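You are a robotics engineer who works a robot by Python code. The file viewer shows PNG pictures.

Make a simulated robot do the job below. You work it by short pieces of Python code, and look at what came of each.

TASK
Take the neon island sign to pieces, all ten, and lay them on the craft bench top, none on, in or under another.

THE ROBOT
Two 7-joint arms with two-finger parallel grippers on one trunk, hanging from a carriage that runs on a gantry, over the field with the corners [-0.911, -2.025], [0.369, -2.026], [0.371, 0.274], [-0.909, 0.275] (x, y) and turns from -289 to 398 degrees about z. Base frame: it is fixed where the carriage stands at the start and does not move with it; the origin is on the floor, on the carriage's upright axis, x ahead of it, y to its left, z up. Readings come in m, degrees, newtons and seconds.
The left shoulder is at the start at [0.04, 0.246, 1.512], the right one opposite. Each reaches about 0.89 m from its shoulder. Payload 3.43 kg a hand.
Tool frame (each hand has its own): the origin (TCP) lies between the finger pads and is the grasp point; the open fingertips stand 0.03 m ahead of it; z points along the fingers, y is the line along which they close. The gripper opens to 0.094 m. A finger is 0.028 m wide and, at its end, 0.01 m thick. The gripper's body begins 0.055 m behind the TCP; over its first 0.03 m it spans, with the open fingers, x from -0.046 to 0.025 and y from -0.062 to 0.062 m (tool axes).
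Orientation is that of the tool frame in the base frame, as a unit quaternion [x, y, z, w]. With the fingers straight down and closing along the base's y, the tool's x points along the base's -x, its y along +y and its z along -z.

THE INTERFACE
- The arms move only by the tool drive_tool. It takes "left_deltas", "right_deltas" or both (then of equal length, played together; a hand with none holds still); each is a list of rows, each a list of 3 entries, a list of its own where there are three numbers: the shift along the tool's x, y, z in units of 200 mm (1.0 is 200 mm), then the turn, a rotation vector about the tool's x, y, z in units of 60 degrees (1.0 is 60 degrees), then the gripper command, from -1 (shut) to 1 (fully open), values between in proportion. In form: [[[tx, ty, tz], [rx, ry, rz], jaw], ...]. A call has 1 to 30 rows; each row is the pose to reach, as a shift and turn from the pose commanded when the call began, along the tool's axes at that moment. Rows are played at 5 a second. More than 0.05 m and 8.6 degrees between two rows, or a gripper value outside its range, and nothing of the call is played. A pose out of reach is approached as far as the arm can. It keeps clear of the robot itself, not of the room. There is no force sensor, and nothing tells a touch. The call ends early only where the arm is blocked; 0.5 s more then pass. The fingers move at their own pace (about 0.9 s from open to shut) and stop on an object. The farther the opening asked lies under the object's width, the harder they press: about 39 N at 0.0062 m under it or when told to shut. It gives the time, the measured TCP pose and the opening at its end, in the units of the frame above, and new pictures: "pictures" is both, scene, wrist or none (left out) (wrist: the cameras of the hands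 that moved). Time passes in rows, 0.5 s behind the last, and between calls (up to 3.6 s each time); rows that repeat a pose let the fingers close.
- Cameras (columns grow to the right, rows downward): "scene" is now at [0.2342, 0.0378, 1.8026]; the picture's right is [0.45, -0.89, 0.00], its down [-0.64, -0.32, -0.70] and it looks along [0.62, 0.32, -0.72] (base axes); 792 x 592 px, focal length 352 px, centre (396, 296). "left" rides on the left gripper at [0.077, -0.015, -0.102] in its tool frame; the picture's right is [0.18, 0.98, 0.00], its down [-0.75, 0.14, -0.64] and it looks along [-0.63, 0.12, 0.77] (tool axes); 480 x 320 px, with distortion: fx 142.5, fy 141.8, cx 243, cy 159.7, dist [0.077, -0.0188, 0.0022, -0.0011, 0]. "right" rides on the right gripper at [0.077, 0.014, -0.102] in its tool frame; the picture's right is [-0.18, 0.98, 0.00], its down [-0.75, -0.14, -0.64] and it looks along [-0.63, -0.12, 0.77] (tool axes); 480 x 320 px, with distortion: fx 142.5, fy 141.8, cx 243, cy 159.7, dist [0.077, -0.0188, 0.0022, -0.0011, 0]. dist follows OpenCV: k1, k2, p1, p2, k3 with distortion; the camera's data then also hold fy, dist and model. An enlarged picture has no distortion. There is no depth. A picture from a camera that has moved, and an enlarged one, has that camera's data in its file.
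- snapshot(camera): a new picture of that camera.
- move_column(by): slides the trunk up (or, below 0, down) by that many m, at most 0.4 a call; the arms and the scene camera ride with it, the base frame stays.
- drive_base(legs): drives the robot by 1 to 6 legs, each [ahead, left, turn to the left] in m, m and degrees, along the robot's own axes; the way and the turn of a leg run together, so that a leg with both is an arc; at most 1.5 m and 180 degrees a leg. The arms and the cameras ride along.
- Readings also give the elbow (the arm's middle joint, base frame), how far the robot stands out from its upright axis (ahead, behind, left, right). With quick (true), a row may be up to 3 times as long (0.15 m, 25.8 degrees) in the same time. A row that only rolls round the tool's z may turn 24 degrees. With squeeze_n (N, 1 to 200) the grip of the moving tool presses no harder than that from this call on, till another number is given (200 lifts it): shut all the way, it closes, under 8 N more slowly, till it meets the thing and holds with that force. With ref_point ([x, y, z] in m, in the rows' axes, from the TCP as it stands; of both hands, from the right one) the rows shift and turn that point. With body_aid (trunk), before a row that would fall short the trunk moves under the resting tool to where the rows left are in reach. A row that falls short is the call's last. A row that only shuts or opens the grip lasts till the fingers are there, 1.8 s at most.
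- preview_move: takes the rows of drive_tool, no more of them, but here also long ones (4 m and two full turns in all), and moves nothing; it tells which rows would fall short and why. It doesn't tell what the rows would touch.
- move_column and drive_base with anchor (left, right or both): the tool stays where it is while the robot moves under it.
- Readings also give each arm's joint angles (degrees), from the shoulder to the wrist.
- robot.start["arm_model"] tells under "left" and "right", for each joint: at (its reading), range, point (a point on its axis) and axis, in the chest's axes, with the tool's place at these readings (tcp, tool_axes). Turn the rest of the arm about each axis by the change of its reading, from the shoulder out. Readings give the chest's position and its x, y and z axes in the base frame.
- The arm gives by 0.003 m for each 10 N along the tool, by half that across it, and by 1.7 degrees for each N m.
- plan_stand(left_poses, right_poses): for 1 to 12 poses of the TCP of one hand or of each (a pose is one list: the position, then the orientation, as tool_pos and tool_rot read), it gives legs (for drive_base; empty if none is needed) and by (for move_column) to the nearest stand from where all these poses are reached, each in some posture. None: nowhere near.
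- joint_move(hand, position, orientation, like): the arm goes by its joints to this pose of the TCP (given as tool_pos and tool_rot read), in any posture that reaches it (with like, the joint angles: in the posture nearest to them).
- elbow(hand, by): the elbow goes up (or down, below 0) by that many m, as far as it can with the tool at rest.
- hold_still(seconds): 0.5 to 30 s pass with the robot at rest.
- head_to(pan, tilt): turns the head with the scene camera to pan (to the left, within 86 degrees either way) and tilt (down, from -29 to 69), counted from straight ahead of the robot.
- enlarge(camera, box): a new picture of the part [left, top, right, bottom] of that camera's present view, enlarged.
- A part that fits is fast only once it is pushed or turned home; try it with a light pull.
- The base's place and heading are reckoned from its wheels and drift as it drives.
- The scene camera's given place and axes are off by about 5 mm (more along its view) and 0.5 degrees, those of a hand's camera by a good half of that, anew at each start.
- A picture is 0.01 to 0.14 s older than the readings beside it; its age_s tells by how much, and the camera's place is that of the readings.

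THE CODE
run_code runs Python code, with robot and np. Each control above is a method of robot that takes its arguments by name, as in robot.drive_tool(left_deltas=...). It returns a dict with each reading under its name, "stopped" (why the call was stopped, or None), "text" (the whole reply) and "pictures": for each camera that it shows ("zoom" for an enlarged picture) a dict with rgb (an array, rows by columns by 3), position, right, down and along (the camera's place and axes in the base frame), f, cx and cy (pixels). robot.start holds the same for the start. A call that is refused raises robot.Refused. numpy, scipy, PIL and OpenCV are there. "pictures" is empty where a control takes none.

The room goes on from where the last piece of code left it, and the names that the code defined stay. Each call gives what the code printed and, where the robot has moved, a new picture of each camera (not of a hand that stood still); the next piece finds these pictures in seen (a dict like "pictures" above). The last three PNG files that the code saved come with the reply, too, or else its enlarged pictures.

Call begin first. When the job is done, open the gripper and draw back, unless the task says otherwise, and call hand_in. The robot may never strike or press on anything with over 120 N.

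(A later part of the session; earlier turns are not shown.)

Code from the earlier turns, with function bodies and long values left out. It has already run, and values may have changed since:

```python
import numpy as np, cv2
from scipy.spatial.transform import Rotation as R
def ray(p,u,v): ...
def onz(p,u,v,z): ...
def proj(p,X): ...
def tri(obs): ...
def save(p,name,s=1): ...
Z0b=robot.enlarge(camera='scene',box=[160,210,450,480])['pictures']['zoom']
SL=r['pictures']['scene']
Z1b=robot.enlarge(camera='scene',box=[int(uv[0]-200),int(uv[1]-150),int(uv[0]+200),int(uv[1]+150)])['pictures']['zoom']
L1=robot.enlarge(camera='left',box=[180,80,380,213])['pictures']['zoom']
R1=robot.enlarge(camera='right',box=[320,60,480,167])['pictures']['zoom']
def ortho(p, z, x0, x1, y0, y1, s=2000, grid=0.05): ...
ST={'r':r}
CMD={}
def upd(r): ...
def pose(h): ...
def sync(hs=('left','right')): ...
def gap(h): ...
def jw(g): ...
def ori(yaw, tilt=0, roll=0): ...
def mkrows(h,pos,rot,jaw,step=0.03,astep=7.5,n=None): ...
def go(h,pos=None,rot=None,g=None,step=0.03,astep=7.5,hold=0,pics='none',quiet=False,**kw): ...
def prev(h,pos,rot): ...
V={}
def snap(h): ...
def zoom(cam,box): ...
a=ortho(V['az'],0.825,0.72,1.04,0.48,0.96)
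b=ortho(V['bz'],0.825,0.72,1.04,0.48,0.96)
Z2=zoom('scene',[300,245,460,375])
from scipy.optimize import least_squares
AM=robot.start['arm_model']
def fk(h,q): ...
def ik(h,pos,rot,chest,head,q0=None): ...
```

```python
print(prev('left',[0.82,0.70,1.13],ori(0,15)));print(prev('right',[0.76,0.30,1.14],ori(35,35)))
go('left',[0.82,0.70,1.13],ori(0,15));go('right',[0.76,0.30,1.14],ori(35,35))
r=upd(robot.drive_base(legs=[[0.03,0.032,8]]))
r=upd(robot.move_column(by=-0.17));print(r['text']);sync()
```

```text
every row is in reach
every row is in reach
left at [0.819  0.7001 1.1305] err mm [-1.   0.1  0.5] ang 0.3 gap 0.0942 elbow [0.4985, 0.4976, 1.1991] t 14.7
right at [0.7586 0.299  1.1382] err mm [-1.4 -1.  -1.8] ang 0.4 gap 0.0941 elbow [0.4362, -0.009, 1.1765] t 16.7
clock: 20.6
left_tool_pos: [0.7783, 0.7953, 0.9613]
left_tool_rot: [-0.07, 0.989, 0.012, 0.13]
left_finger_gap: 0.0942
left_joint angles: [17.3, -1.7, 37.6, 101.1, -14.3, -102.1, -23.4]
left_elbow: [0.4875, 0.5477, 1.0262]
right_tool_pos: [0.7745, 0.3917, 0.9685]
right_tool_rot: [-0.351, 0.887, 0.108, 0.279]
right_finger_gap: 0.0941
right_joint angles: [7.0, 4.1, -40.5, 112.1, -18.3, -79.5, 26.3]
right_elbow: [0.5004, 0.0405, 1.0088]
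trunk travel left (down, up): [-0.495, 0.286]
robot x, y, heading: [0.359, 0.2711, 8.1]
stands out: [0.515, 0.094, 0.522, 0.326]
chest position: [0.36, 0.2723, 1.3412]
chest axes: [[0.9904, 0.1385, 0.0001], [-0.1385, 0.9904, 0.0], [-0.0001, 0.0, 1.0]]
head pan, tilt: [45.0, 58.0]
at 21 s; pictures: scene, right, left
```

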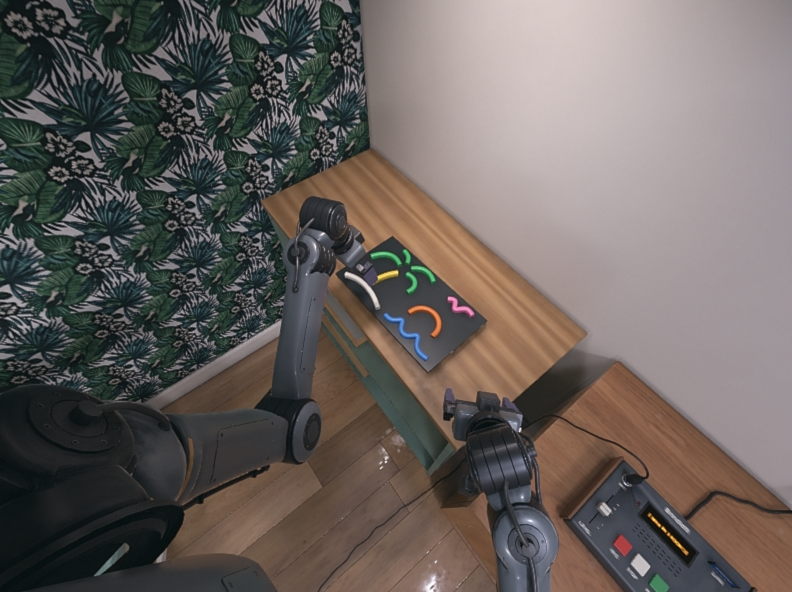

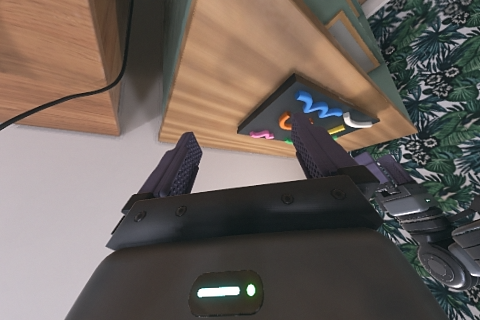

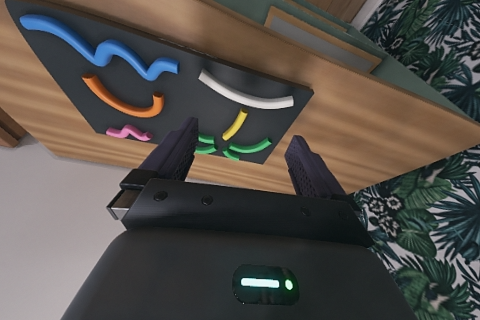

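```python
a=zoom('right',[230,65,350,145]);b=zoom('left',[160,40,280,120]);c=zoom('scene',[335,230,495,375])
V['r1']=a;V['s3']=c
save(a,'a.png',2);save(b,'b.png',2);save(c,'c.png')
```

```text
at 21 s; pictures: a.png, b.png, c.png
```

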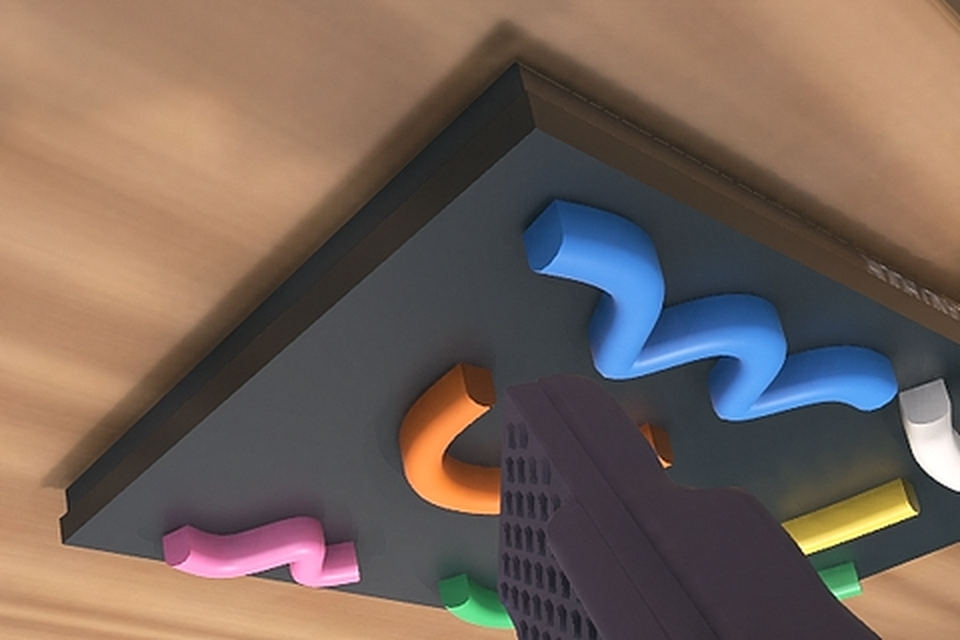

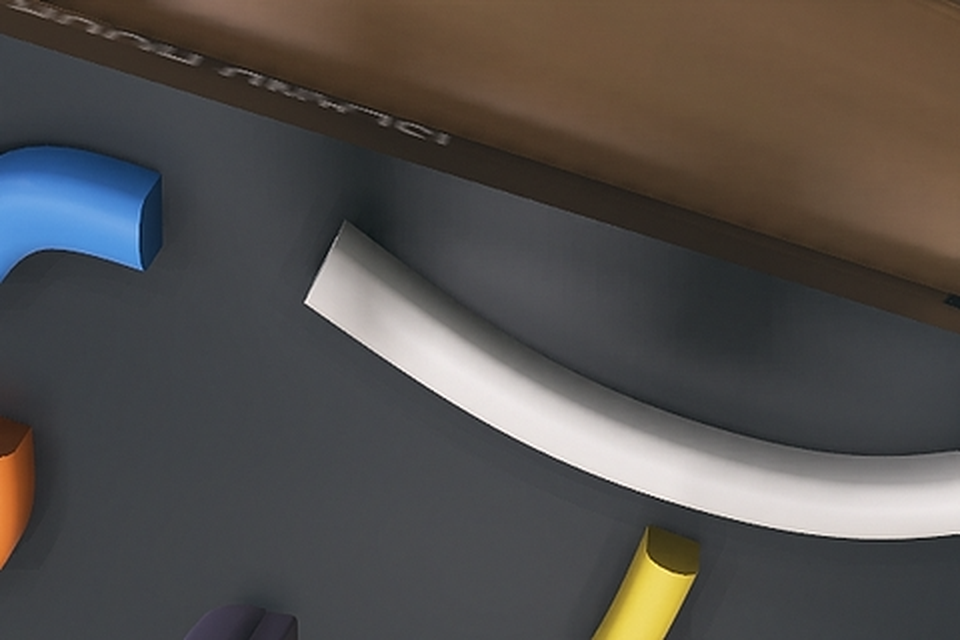

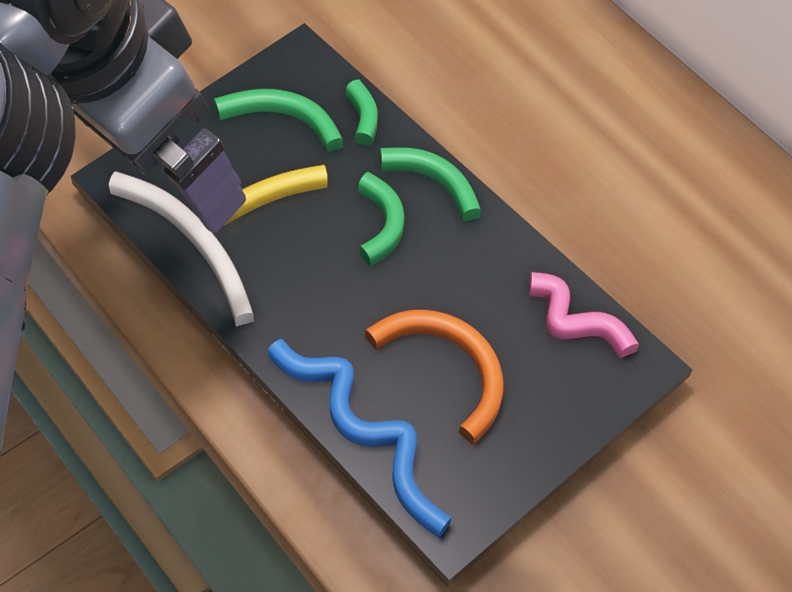

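```python
r=upd(robot.head_to(pan=42,tilt=55))
CAL=[]
def views(h):
    p,q=pose(h)
    out=[]
    for box in ([0,0,240,160],[240,0,480,160],[120,0,360,160]):
        out.append((zoom(h,box),p,q))
    return out
for pos,y,t in [((0.86,0.80,0.96),0,8),((0.88,0.80,0.94),45,8),((0.87,0.74,0.95),90,0),((0.88,0.62,0.92),90,0),((0.88,0.62,0.95),20,8),((0.90,0.62,0.93),-45,0)]:
    t_=prev('left',pos,ori(y,t))
    if 'every row' not in t_: print(pos,t_);continue
    go('left',pos,ori(y,t),hold=3)
    CAL+=views('left')
ims=[c[0]['rgb'] for c in CAL]
save(np.vstack([np.hstack(ims[i:i+2]) for i in range(0,len(ims),3)]),'a.png')
```

```text
left at [0.8598 0.8009 0.9599] err mm [-0.2  0.9 -0.1] ang 0.1 gap 0.0942 elbow [0.5444, 0.6037, 1.0626] t 23.1
left at [0.879  0.8015 0.9379] err mm [-1.   1.5 -2.1] ang 0.3 gap 0.0942 elbow [0.5408, 0.6271, 1.0703] t 25.2
left at [0.8688 0.7404 0.9495] err mm [-1.2  0.4 -0.5] ang 0.3 gap 0.0942 elbow [0.5448, 0.6154, 1.0705] t 27.3
left at [0.8799 0.6217 0.9179] err mm [-0.1  1.7 -2.1] ang 0.3 gap 0.0942 elbow [0.5348, 0.5729, 1.051] t 29.1
left at [0.8796 0.6214 0.9494] err mm [-0.4  1.4 -0.6] ang 0.1 gap 0.0942 elbow [0.5116, 0.5587, 1.037] t 32.0
(0.9, 0.62, 0.93) left hand would fall short: row 2, 3, 4 (row 2: the arm would meet the robot's body; short by 0.007 m and 16.0 degrees; another posture of the arm reaches the last pose; with body_aid the robot looks for a place from which the rows are in reach)
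at 32 s; pictures: scene, left, a.png
```

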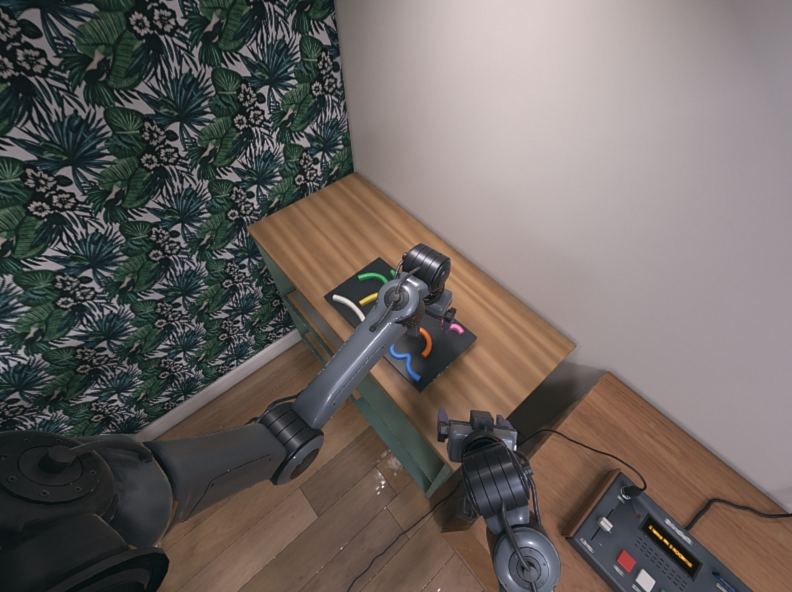

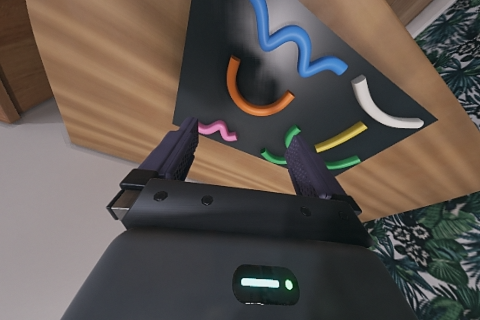

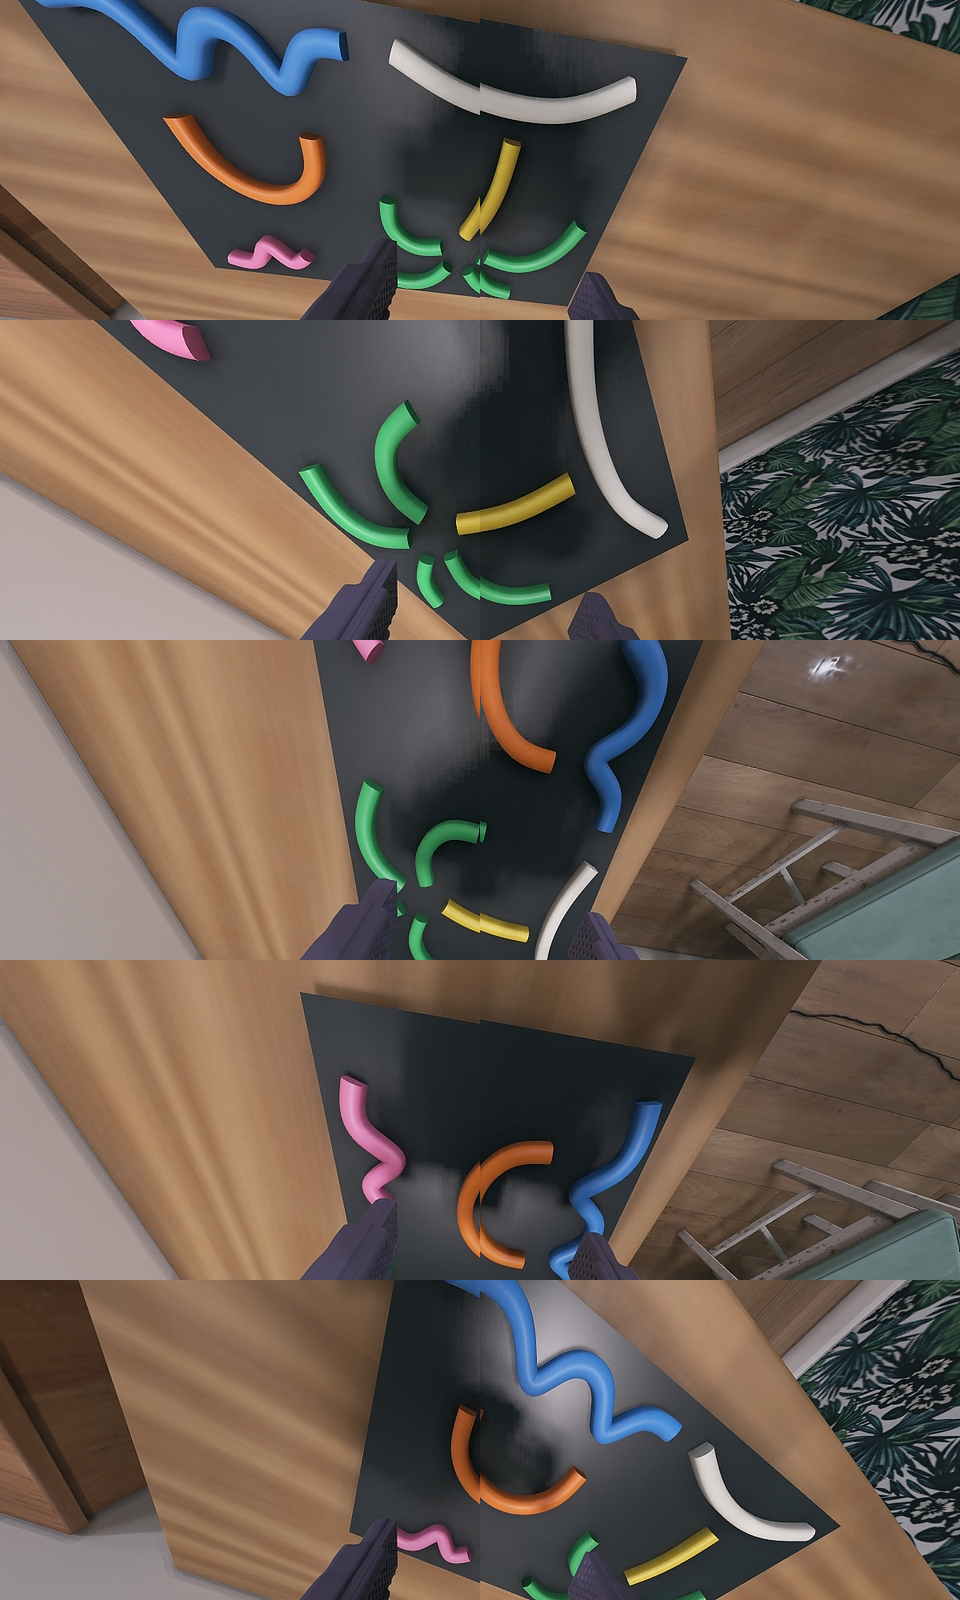

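```python
from scipy.ndimage import map_coordinates
def corr(p,q,c):
    # c: 3 shift (tool axes), 3 rot (tool axes)
    Q=q.as_matrix();D=Q@R.from_rotvec(c[3:6]).as_matrix()@Q.T
    o=dict(p);o['position']=np.array(p['position'])+Q@c[:3]
    for k in('right','down','along'):o[k]=D@np.array(p[k])
    return o
def corners(b):
    cx,cy,th,w,l,z=b;ex=np.array([np.cos(th),np.sin(th),0]);ey=np.array([-np.sin(th),np.cos(th),0]);c=np.array([cx,cy,z])
    return [c-ex*w/2-ey*l/2,c+ex*w/2-ey*l/2,c+ex*w/2+ey*l/2,c-ex*w/2+ey*l/2]
def edgepts(p,b,rng=14,vis=True):
    C=corners(b);im=p['rgb'].astype(float);H,W=im.shape[:2];F=(im[...,0]-im[...,2])/(im.sum(2)+30);out=[]
    for i in range(4):
        A,B=C[i],C[(i+1)%4];n=np.cross(B-A,[0,0,1]);n/=np.linalg.norm(n)
        if vis and (np.array(p['position'])-A)@n>-0.003: continue
        for s in np.linspace(.03,.97,40):
            X=A+(B-A)*s
            if (X-p['position'])@p['along']<0.03: continue
            u,u1,u2=proj(p,[X,X+(B-A)*.01,X+n*.002]);t=(u1-u)/np.linalg.norm(u1-u);m=np.array([-t[1],t[0]]);m*=np.sign(m@(u2-u))
            k=np.arange(-rng,rng+.01,.25);P=u+k[:,None]*m
            if P[:,0].min()<1 or P[:,1].min()<1 or P[:,0].max()>W-2 or P[:,1].max()>H-2: continue
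            f=map_coordinates(F,[P[:,1],P[:,0]],order=1);g=map_coordinates(im[...,0],[P[:,1],P[:,0]],order=1)
            if not(abs(f[:8].mean())<.07 and f[-8:].mean()>.09): continue
            j=np.argmax(f>.06)
            if j<10 or j>len(k)-11 or f[j+4:].min()<.06: continue
            lo,hi=g[j-10],g[j+10]
            if hi-lo<15: continue
            w=np.clip((g[j-10:j+11]-lo)/(hi-lo),0,1);kk=k[j+10]-(w.sum()-.5)*.25
            out.append((i,u+kk*m))
    return out
def fitcal(CAL,b,c,fitb=range(6),fitc=range(6),rngs=(16,8,5),vis=True,prior=(.003,.005)):
    b=np.array(b,float);c=np.array(c,float);fitb=list(fitb);fitc=list(fitc)
    for rng in rngs:
        E=[edgepts(corr(p,q,c),b,rng,vis) for p,_,q in CAL]
        def un(x):
            b2=b.copy();c2=c.copy();b2[fitb]=x[:len(fitb)];c2[fitc]=x[len(fitb):];return b2,c2
        def f(x):
            b2,c2=un(x);C=corners(b2);res=[]
            for (p,_,q),e in zip(CAL,E):
                if not e: continue
                pc=corr(p,q,c2);U=np.array([u for _,u in e]);I=np.array([i for i,_ in e])
                d=pc['along']+np.outer((U[:,0]-pc['cx'])/pc['f'],pc['right'])+np.outer((U[:,1]-pc['cy'])/pc.get('fy',pc['f']),pc['down']);d/=np.linalg.norm(d,axis=1)[:,None]
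                N=np.array([np.cross(C[i]-pc['position'],C[(i+1)%4]-pc['position']) for i in range(4)]);N/=np.linalg.norm(N,axis=1)[:,None]
                res+=list((d*N[I]).sum(1)/0.003)
            return np.r_[res,c2[:3]/prior[0],c2[3:]/prior[1]]
        s=least_squares(f,np.r_[b[fitb],c[fitc]],loss='soft_l1',x_scale=.001);b,c=un(s.x)
    print('n',[len(e) for e in E],'rms',np.sqrt(np.mean(s.fun**2)).round(3),'board',b,'cam mm',c[:3]*1e3,'deg',np.degrees(c[3:]))
    return b,c
B0,CL=fitcal(CAL,[0.878,0.718,0.05,0.205,0.37,0.824],np.zeros(6))
fitcal(CAL,B0,np.zeros(6),fitc=[])
print(np.array(corners(B0)))
```

```text
n [53, 38, 54, 27, 47, 67, 18, 12, 28, 31, 24, 56, 42, 47, 53] rms 0.605 board [0.877  0.716  0.0549 0.2046 0.3683 0.8277] cam mm [-0.2343 -1.1411 -1.0518] deg [ 0.3008 -0.1074 -0.0106]
n [50, 38, 51, 27, 47, 67, 18, 13, 28, 20, 6, 25, 41, 32, 45] rms 0.957 board [0.8747 0.7183 0.0504 0.2061 0.3692 0.8254] cam mm [0. 0. 0.] deg [0. 0. 0.]
[[0.785  0.5266 0.8277]
 [0.9893 0.5378 0.8277]
 [0.9691 0.9055 0.8277]
 [0.7648 0.8943 0.8277]]
at 32 s; pictures: none, as the robot has not moved
```

```python
go('left',[0.93,0.68,0.90],ori(30,0),g=0,hold=3)
go('left',[0.93,0.68,0.866],step=0.01,hold=3)
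z=0.866;e0=None
while z>0.851:
    z-=0.0015
    go('left',[0.93,0.68,z],hold=1,quiet=True);p,q=pose('left');e=p[2]-z
    if e0 is None:e0=e
    print(round(z,4),p,round(e*1e3,1))
    if e-e0>0.0016:break
a=zoom('left',[180,90,300,170]);save(a,'a.png',2)
go('left',[0.93,0.68,0.90],hold=2)
```

```text
left at [0.9293 0.6806 0.8988] err mm [-0.7  0.6 -1.2] ang 0.3 gap 0.0001 elbow [0.5816, 0.5804, 1.0826] t 33.9
left at [0.9298 0.681  0.8653] err mm [-0.2  1.  -0.7] ang 0.2 gap 0.0001 elbow [0.5847, 0.5792, 1.0856] t 35.4
0.8645 [0.9294 0.6807 0.8655] 1.0
0.863 [0.9301 0.6818 0.8616] -1.4
0.8615 [0.9295 0.681  0.8601] -1.4
0.86 [0.93   0.6805 0.8582] -1.8
0.8585 [0.9301 0.681  0.8577] -0.8
0.857 [0.9292 0.6805 0.8563] -0.7
0.8555 [0.93   0.681  0.8547] -0.8
0.854 [0.9302 0.6811 0.8544] 0.4
0.8525 [0.9302 0.681  0.8544] 1.9
0.851 [0.9302 0.681  0.8544] 3.4
left at [0.9298 0.6815 0.8982] err mm [-0.2  1.5 -1.8] ang 0.2 gap 0.0001 elbow [0.5818, 0.5792, 1.0851] t 41.4
at 41 s; pictures: scene, left, a.png
```

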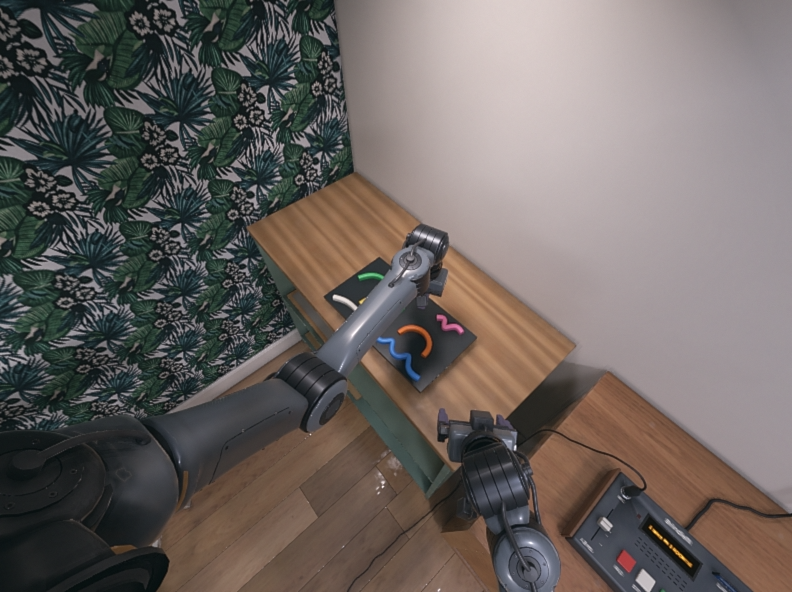

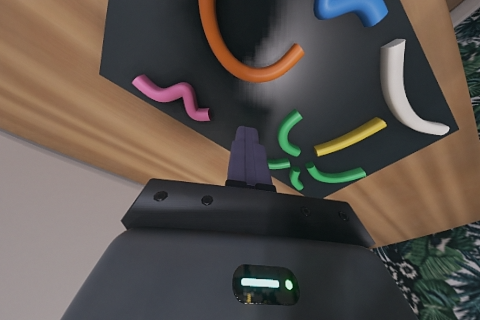

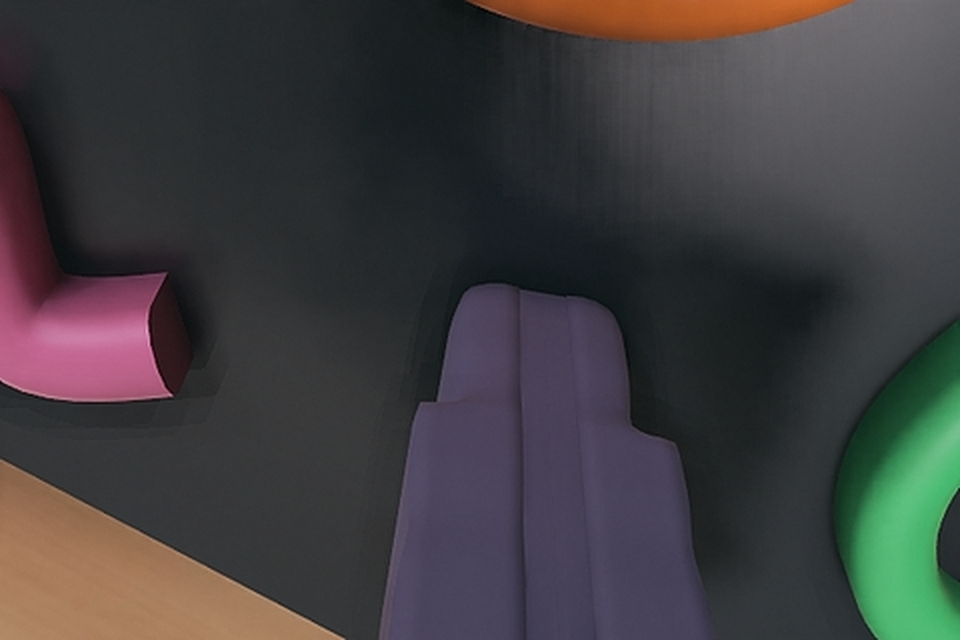

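```python
b=B0.copy();b[5]=0.825
B0,CL=fitcal(CAL,b,CL,fitb=range(5))
print(np.array(corners(B0)))
CC={'left':CL,'right':np.zeros(6)}
def cz(h,box):
    return corr(zoom(h,box),pose(h)[1],CC[h])
p_,q_=pose('left');zc=cz('left',[180,90,300,170])
print('tip',proj(zc,[p_+q_.apply([x,0,0.03]) for x in (0.014,0.008,0)])*2)
ZT=0.833
O=[ortho(corr(p,q,CL),ZT,0.74,1.02,0.50,0.94,grid=0.02) for p,_,q in CAL]
save(O[2],'a.png');save(O[11],'b.png');save(O[5],'c.png')
```

```text
n [53, 38, 54, 27, 48, 67, 18, 12, 28, 31, 24, 56, 42, 47, 53] rms 0.61 board [0.8773 0.7159 0.0549 0.2046 0.3683 0.825 ] cam mm [-0.1169 -1.3623  1.6018] deg [ 0.3025 -0.0792 -0.0106]
[[0.7852 0.5264 0.825 ]
 [0.9895 0.5376 0.825 ]
 [0.9693 0.9054 0.825 ]
 [0.765  0.8941 0.825 ]]
tip [[538.8328 285.738 ]
 [529.1245 328.6729]
 [516.9455 382.5342]]
at 41 s; pictures: a.png, b.png, c.png
```

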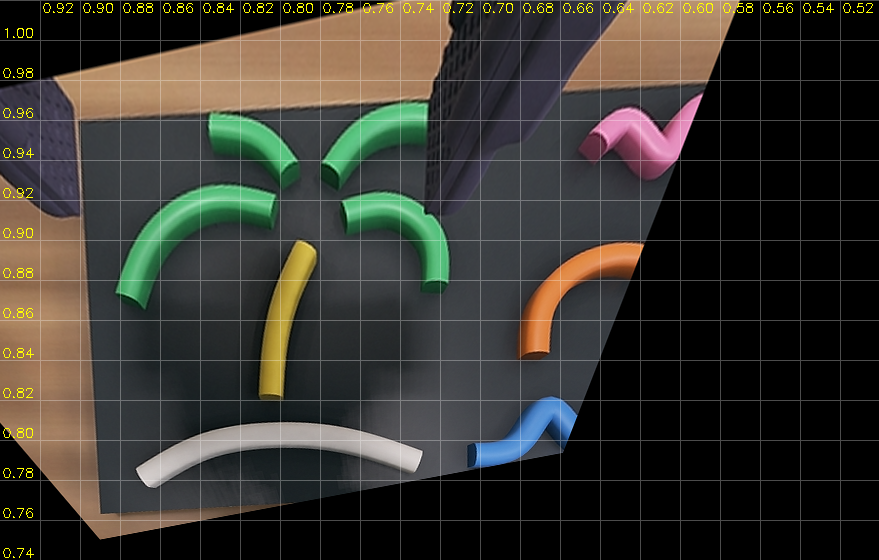

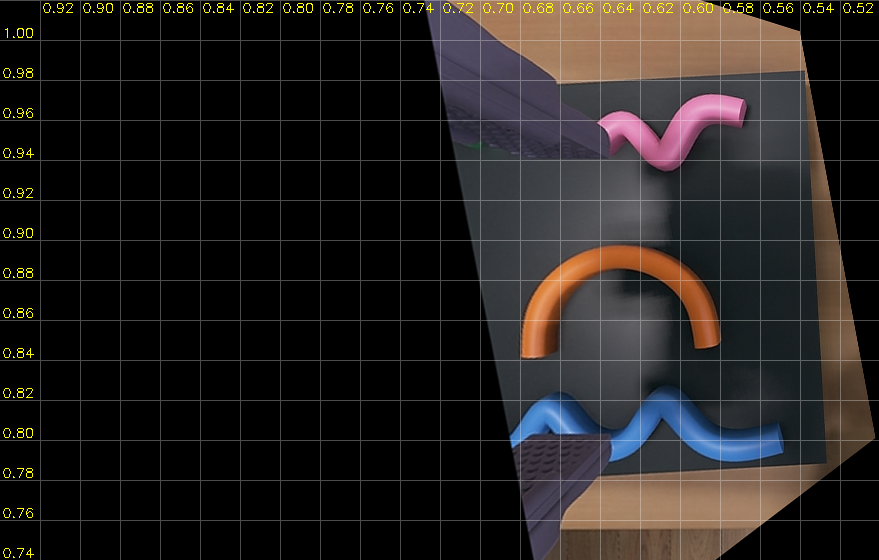

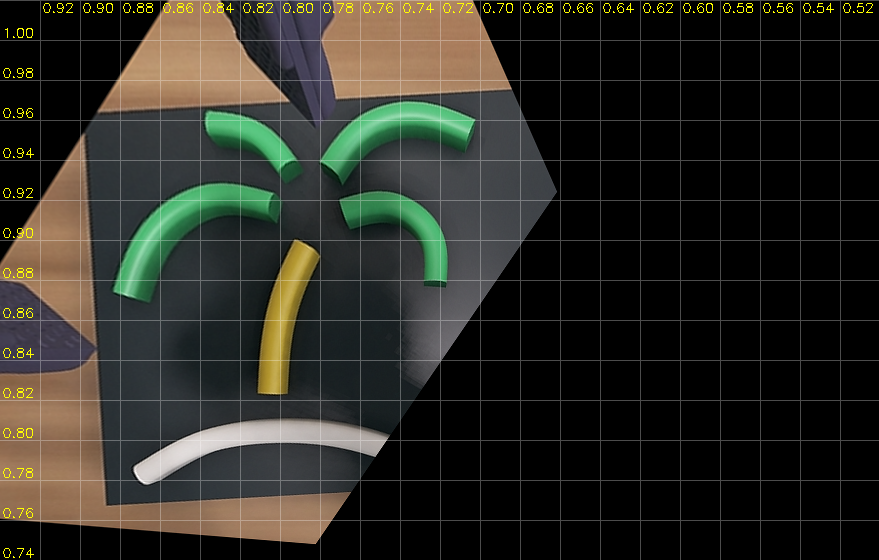

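```python
def look(h='left',z=ZT,half=0.07,s=5000,box=(150,40,350,173),name='a.png',center=None):
    p,q=pose(h);zc=cz(h,box);c=p+q.apply([0,0,0.025]) if center is None else np.array(center)
    x0,x1,y0,y1=c[0]-half,c[0]+half,c[1]-half,c[1]+half
    im=ortho(zc,z,x0,x1,y0,y1,s=s,grid=0.02)
    g=gap(h)
    for sg in(-1,1):
        P=[p+q.apply([x,sg*(g/2+y),0.03]) for x,y in((-.014,0),(.014,0),(.014,.01),(-.014,.01))]
        cv2.polylines(im,[np.array([[(y1-a[1])*s,(x1-a[0])*s] for a in P]).astype(np.int32)],True,(255,0,0),1)
    cv2.drawMarker(im,(int((y1-(p+q.apply([0,0,0.025]))[1])*s),int((x1-(p+q.apply([0,0,0.025]))[0])*s)),(255,0,0),cv2.MARKER_CROSS,14,1)
    raw=cv2.resize(zc['rgb'],None,fx=im.shape[0]/zc['rgb'].shape[0]*0.7,fy=im.shape[0]/zc['rgb'].shape[0]*0.7)
    pad=np.zeros((im.shape[0],raw.shape[1],3),np.uint8);pad[:raw.shape[0]]=raw
    save(np.hstack([im,pad]),name);return zc
print(prev('left',[0.8915,0.631,0.90],ori(93)))
go('left',[0.8915,0.631,0.90],ori(93),g=0.04,hold=2)
go('left',[0.8915,0.631,0.878],step=0.01,hold=2)
look()
```

```text
every row is in reach
left at [0.8923 0.6312 0.8995] err mm [ 0.8  0.2 -0.5] ang 0.3 gap 0.0401 elbow [0.5519, 0.5652, 1.0615] t 43.8
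left at [0.8909 0.6323 0.8759] err mm [-0.6  1.3 -2.1] ang 0.1 gap 0.0401 elbow [0.55, 0.559, 1.0561] t 44.9
at 45 s; pictures: scene, left, a.png
```

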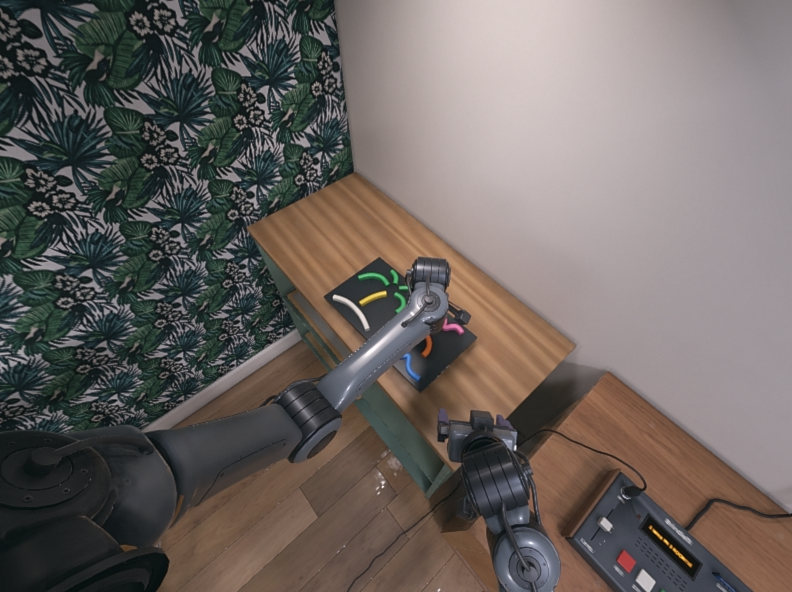

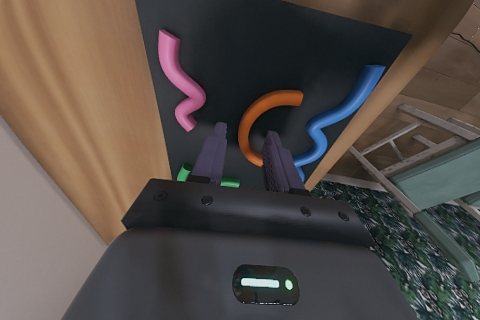

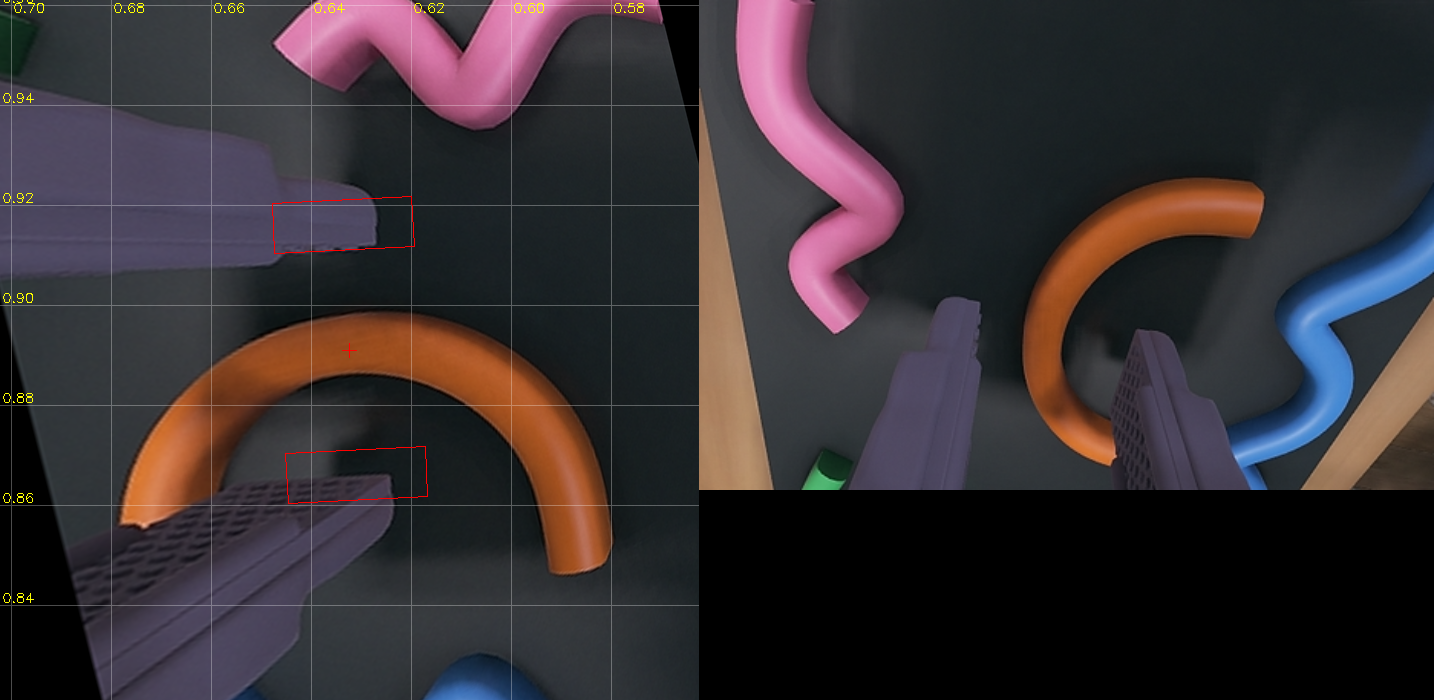

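```python
def fine(h,pos,rot=None,tol=0.0008,n=2,step=0.008):
    pos=np.array(pos,float);go(h,pos,rot,step=step,hold=2,quiet=True)
    for i in range(n):
        e=pose(h)[0]-pos
        if np.abs(e).max()<tol or np.abs(e).max()>0.005:break
        go(h,CMD[h][0]-0.8*e,hold=1,quiet=True)
    print(h,'fine',pose(h)[0],'err',np.round((pose(h)[0]-pos)*1e3,1))
fine('left',[0.891,0.629,0.8568])
go('left',g=0,hold=5,squeeze_n=30)
SB=(315,250,485,400)
s0=zoom('scene',SB);w0=zoom('left',[120,20,400,206])
p0=CMD['left'][0].copy()
for dz in (0.002,0.004,0.006,0.008):
    go('left',p0+[0,0,dz],hold=1)
s1=zoom('scene',SB);w1=zoom('left',[120,20,400,206])
save(np.hstack([s0['rgb'],s1['rgb']]),'a.png');save(np.hstack([w0['rgb'],w1['rgb']]),'b.png',1.5)
```

```text
left fine [0.8911 0.6294 0.8564] err [ 0.1  0.4 -0.4]
left at [0.8915 0.6295 0.8564] err mm [ 0.   0.5 -0.8] ang 0.7 gap 0.0141 elbow [0.5507, 0.548, 1.0599] t 49.6
left at [0.8915 0.6295 0.8564] err mm [ 0.   0.5 -2.8] ang 0.7 gap 0.0140 elbow [0.5483, 0.5522, 1.0544] t 50.1
left at [0.8903 0.6298 0.8581] err mm [-1.2  0.8 -3.1] ang 0.6 gap 0.0135 elbow [0.5507, 0.5554, 1.0597] t 50.7
left at [0.8909 0.6312 0.8598] err mm [-0.6  2.2 -3.4] ang 0.7 gap 0.0136 elbow [0.5483, 0.5516, 1.0554] t 51.1
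left at [0.8915 0.6309 0.8658] err mm [0.  1.9 0.6] ang 0.2 gap 0.0134 elbow [0.5502, 0.5514, 1.0605] t 52.1
at 52 s; pictures: scene, left, a.png, b.png
```

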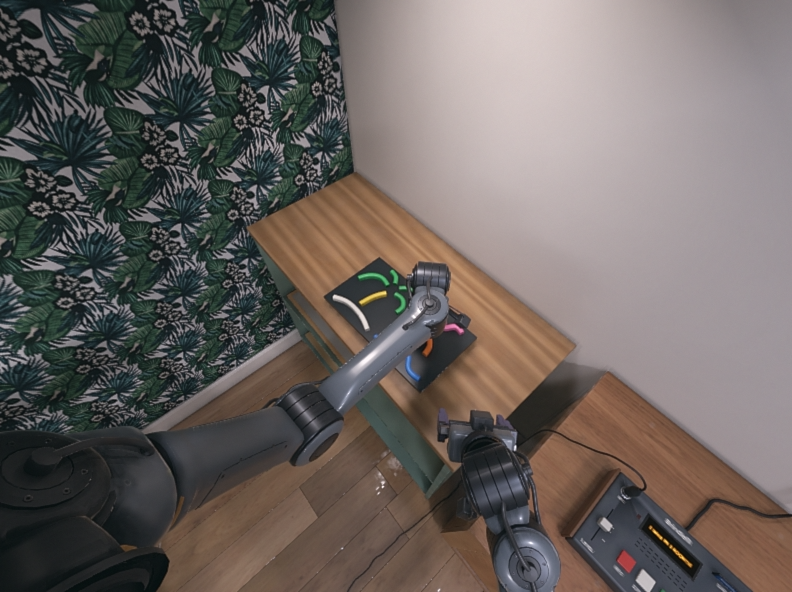

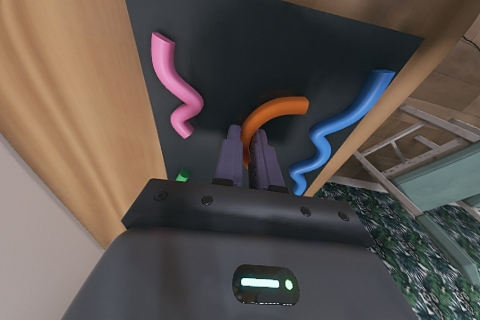

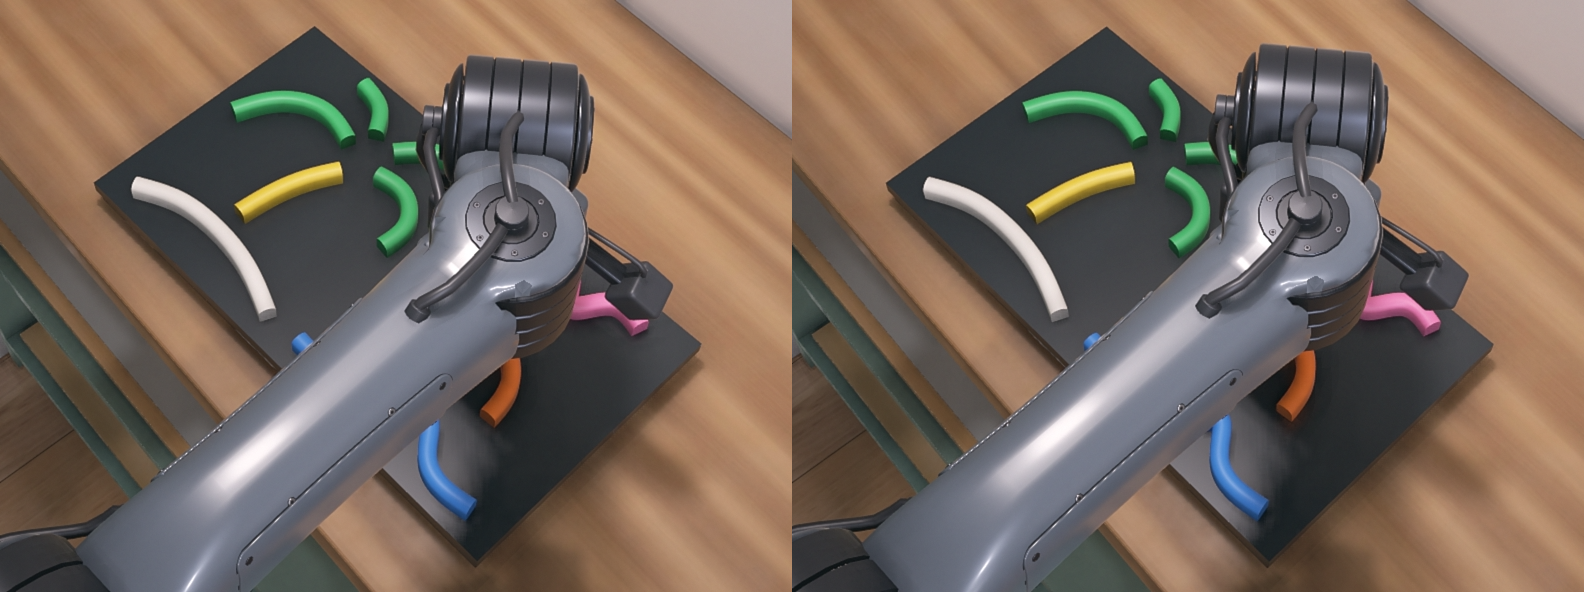

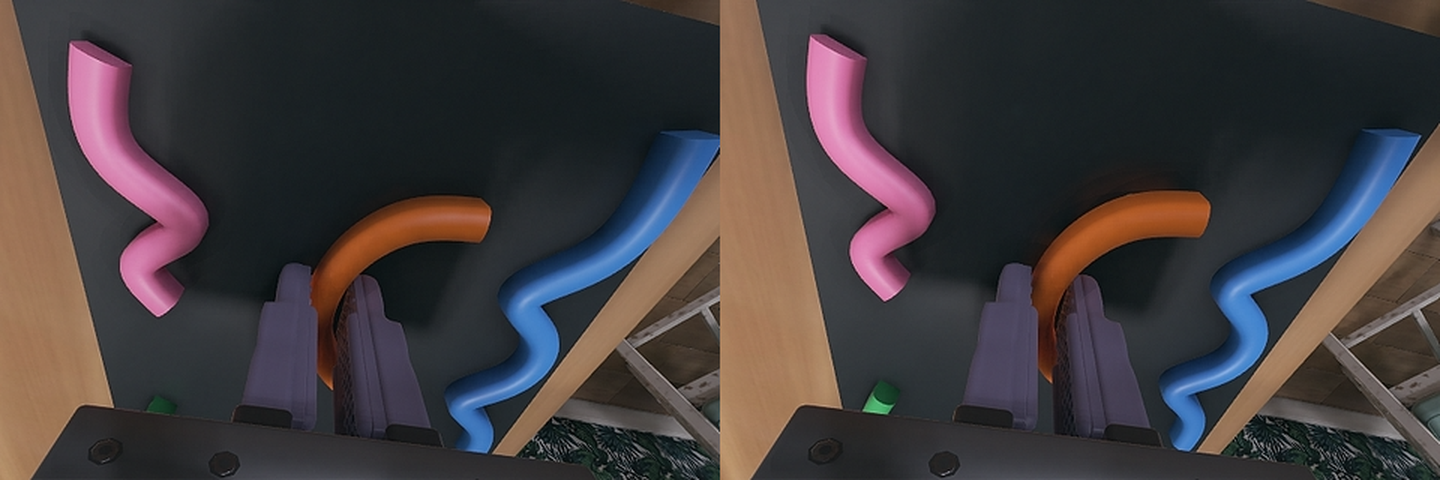

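```python
go('left',p0+[0,0,0.025],step=0.004,hold=1)
go('left',p0+[0,0,0.07],step=0.015,hold=1)
w1=zoom('left',[140,20,380,180]);save(w1,'a.png',2)
u=proj(corr(snap('right'),pose('right')[1],CC['right']),[0.88,0.63,0.87])[0];print(u)
save(zoom('right',[u[0]-60,u[1]-40,u[0]+60,u[1]+40]),'b.png',2)
```

```text
left at [0.8912 0.6298 0.8809] err mm [-0.3  0.8 -1.3] ang 0.3 gap 0.0134 elbow [0.5521, 0.5594, 1.0575] t 54.1
left at [0.8912 0.6287 0.9265] err mm [-0.3 -0.3 -0.7] ang 0.3 gap 0.0134 elbow [0.5534, 0.5797, 1.063] t 55.2
[291.7519 140.0555]
at 55 s; pictures: scene, left, a.png, b.png
```

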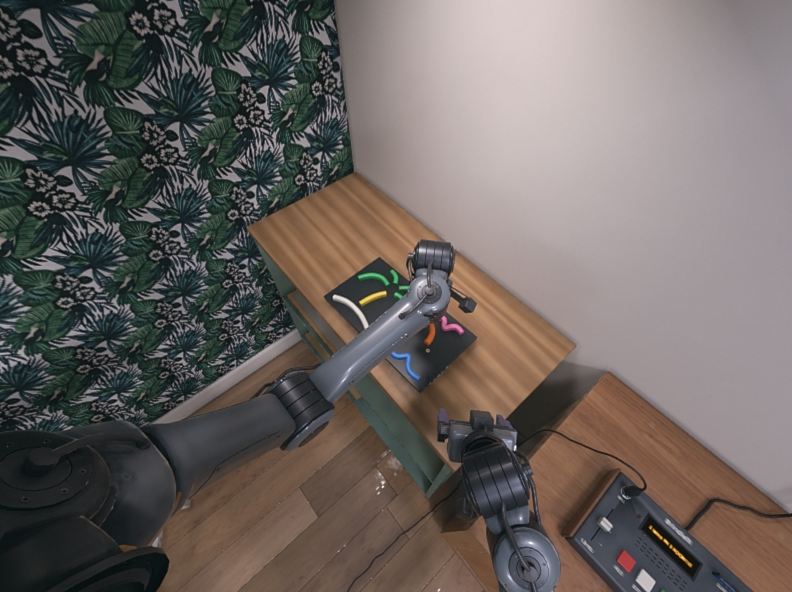

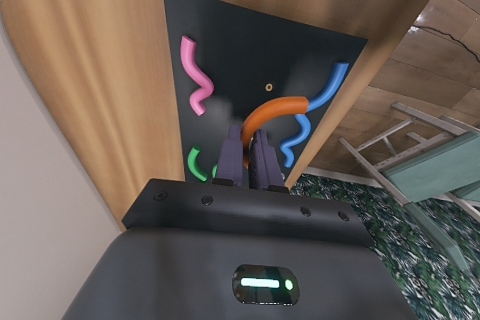

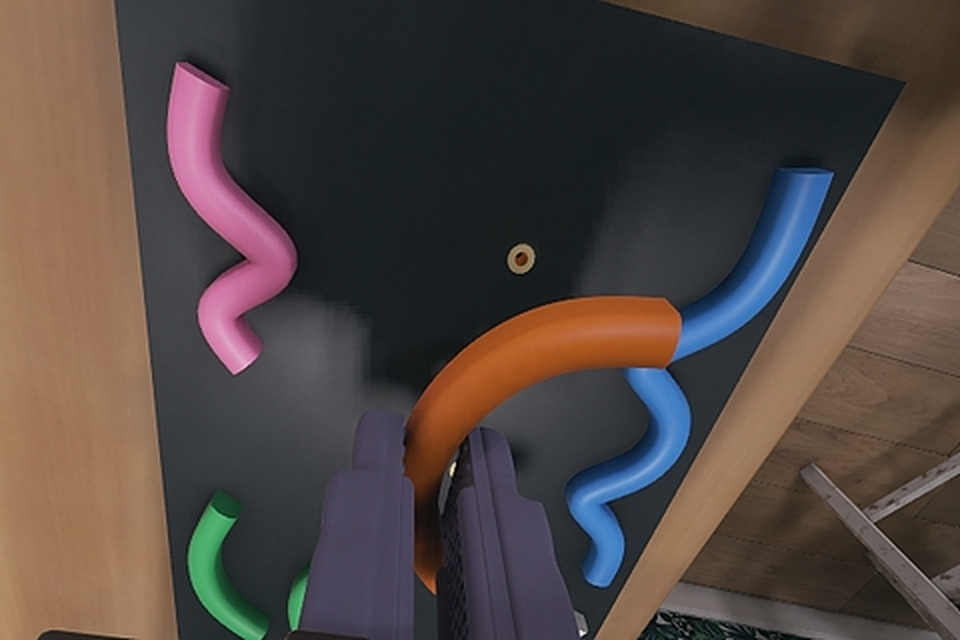

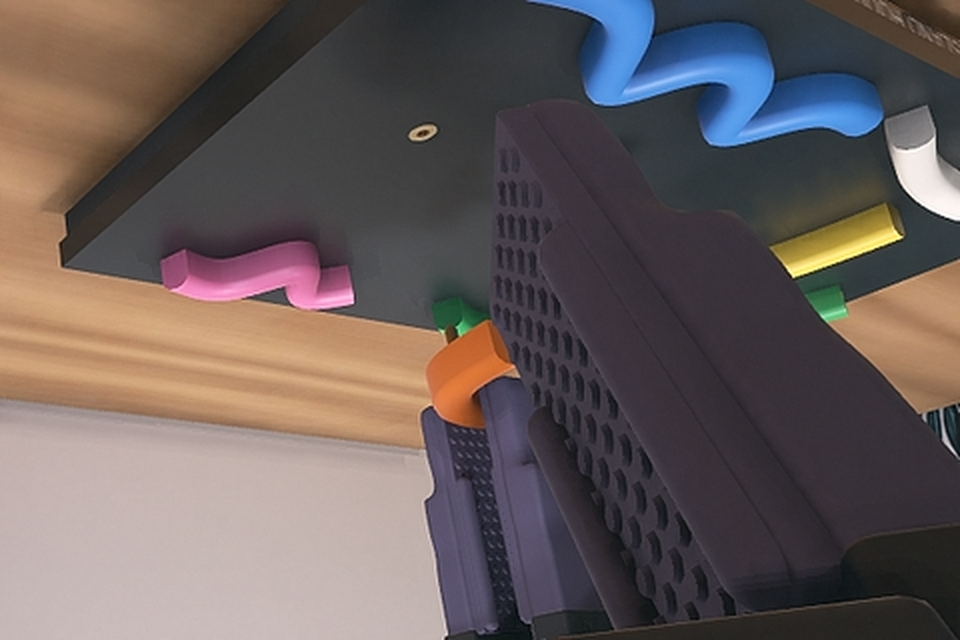

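```python
pr=V['r1'];top=onz(pr,537/2,128/2,0.825);o,d=ray(pr,517/2,62/2)
t=np.linalg.norm(top[:2]-o[:2])/np.linalg.norm(d[:2]);print(top,o+t*d)
# bench corners in the calibrated left views
c4=corr(CAL[12][0],CAL[12][2],CL);print(tri([(c4,176,1569-1280),(Z1b,683,325),(Z0b,671,177)]))
print('sideboard',tri([(Z0b,593,428),(SL,559,475)]),tri([(Z0b,719,195),(Z1b,733,362)]))
print(prev('right',[0.68,0.28,0.95],ori(40,40)))
go('right',[0.68,0.28,0.95],ori(40,40),g=0,hold=2)
print(prev('left',[0.86,0.45,0.92],ori(90)))
go('left',[0.86,0.47,0.92],ori(90),hold=1)
rs=snap('right');u=proj(rs,pose('left')[0]-[0,0,0.03])[0];print(u)
V['r2']=zoom('right',[u[0]-45,u[1]-30,u[0]+45,u[1]+30]);save(V['r2'],'b.png',2)
```

```text
[0.7788 0.52   0.825 ] [0.7794 0.5197 0.8074]
(array([1.1826, 0.3683, 0.8079]), [0.0078, 0.004, 0.0051])
sideboard (array([0.7671, 0.3161, 0.6362]), [0.0042, 0.0042]) (array([1.1943, 0.2791, 0.7973]), [0.0025, 0.0025])
every row is in reach
right at [0.6799 0.2793 0.9509] err mm [-0.1 -0.7  0.9] ang 0.1 gap 0.0000 elbow [0.5233, -0.1568, 1.0754] t 57.0
every row is in reach
left at [0.8602 0.4703 0.9184] err mm [ 0.2  0.3 -1.6] ang 0.1 gap 0.0134 elbow [0.5267, 0.5404, 1.0395] t 58.9
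[264.8806 150.0789]
at 59 s; pictures: scene, right, left, b.png
```

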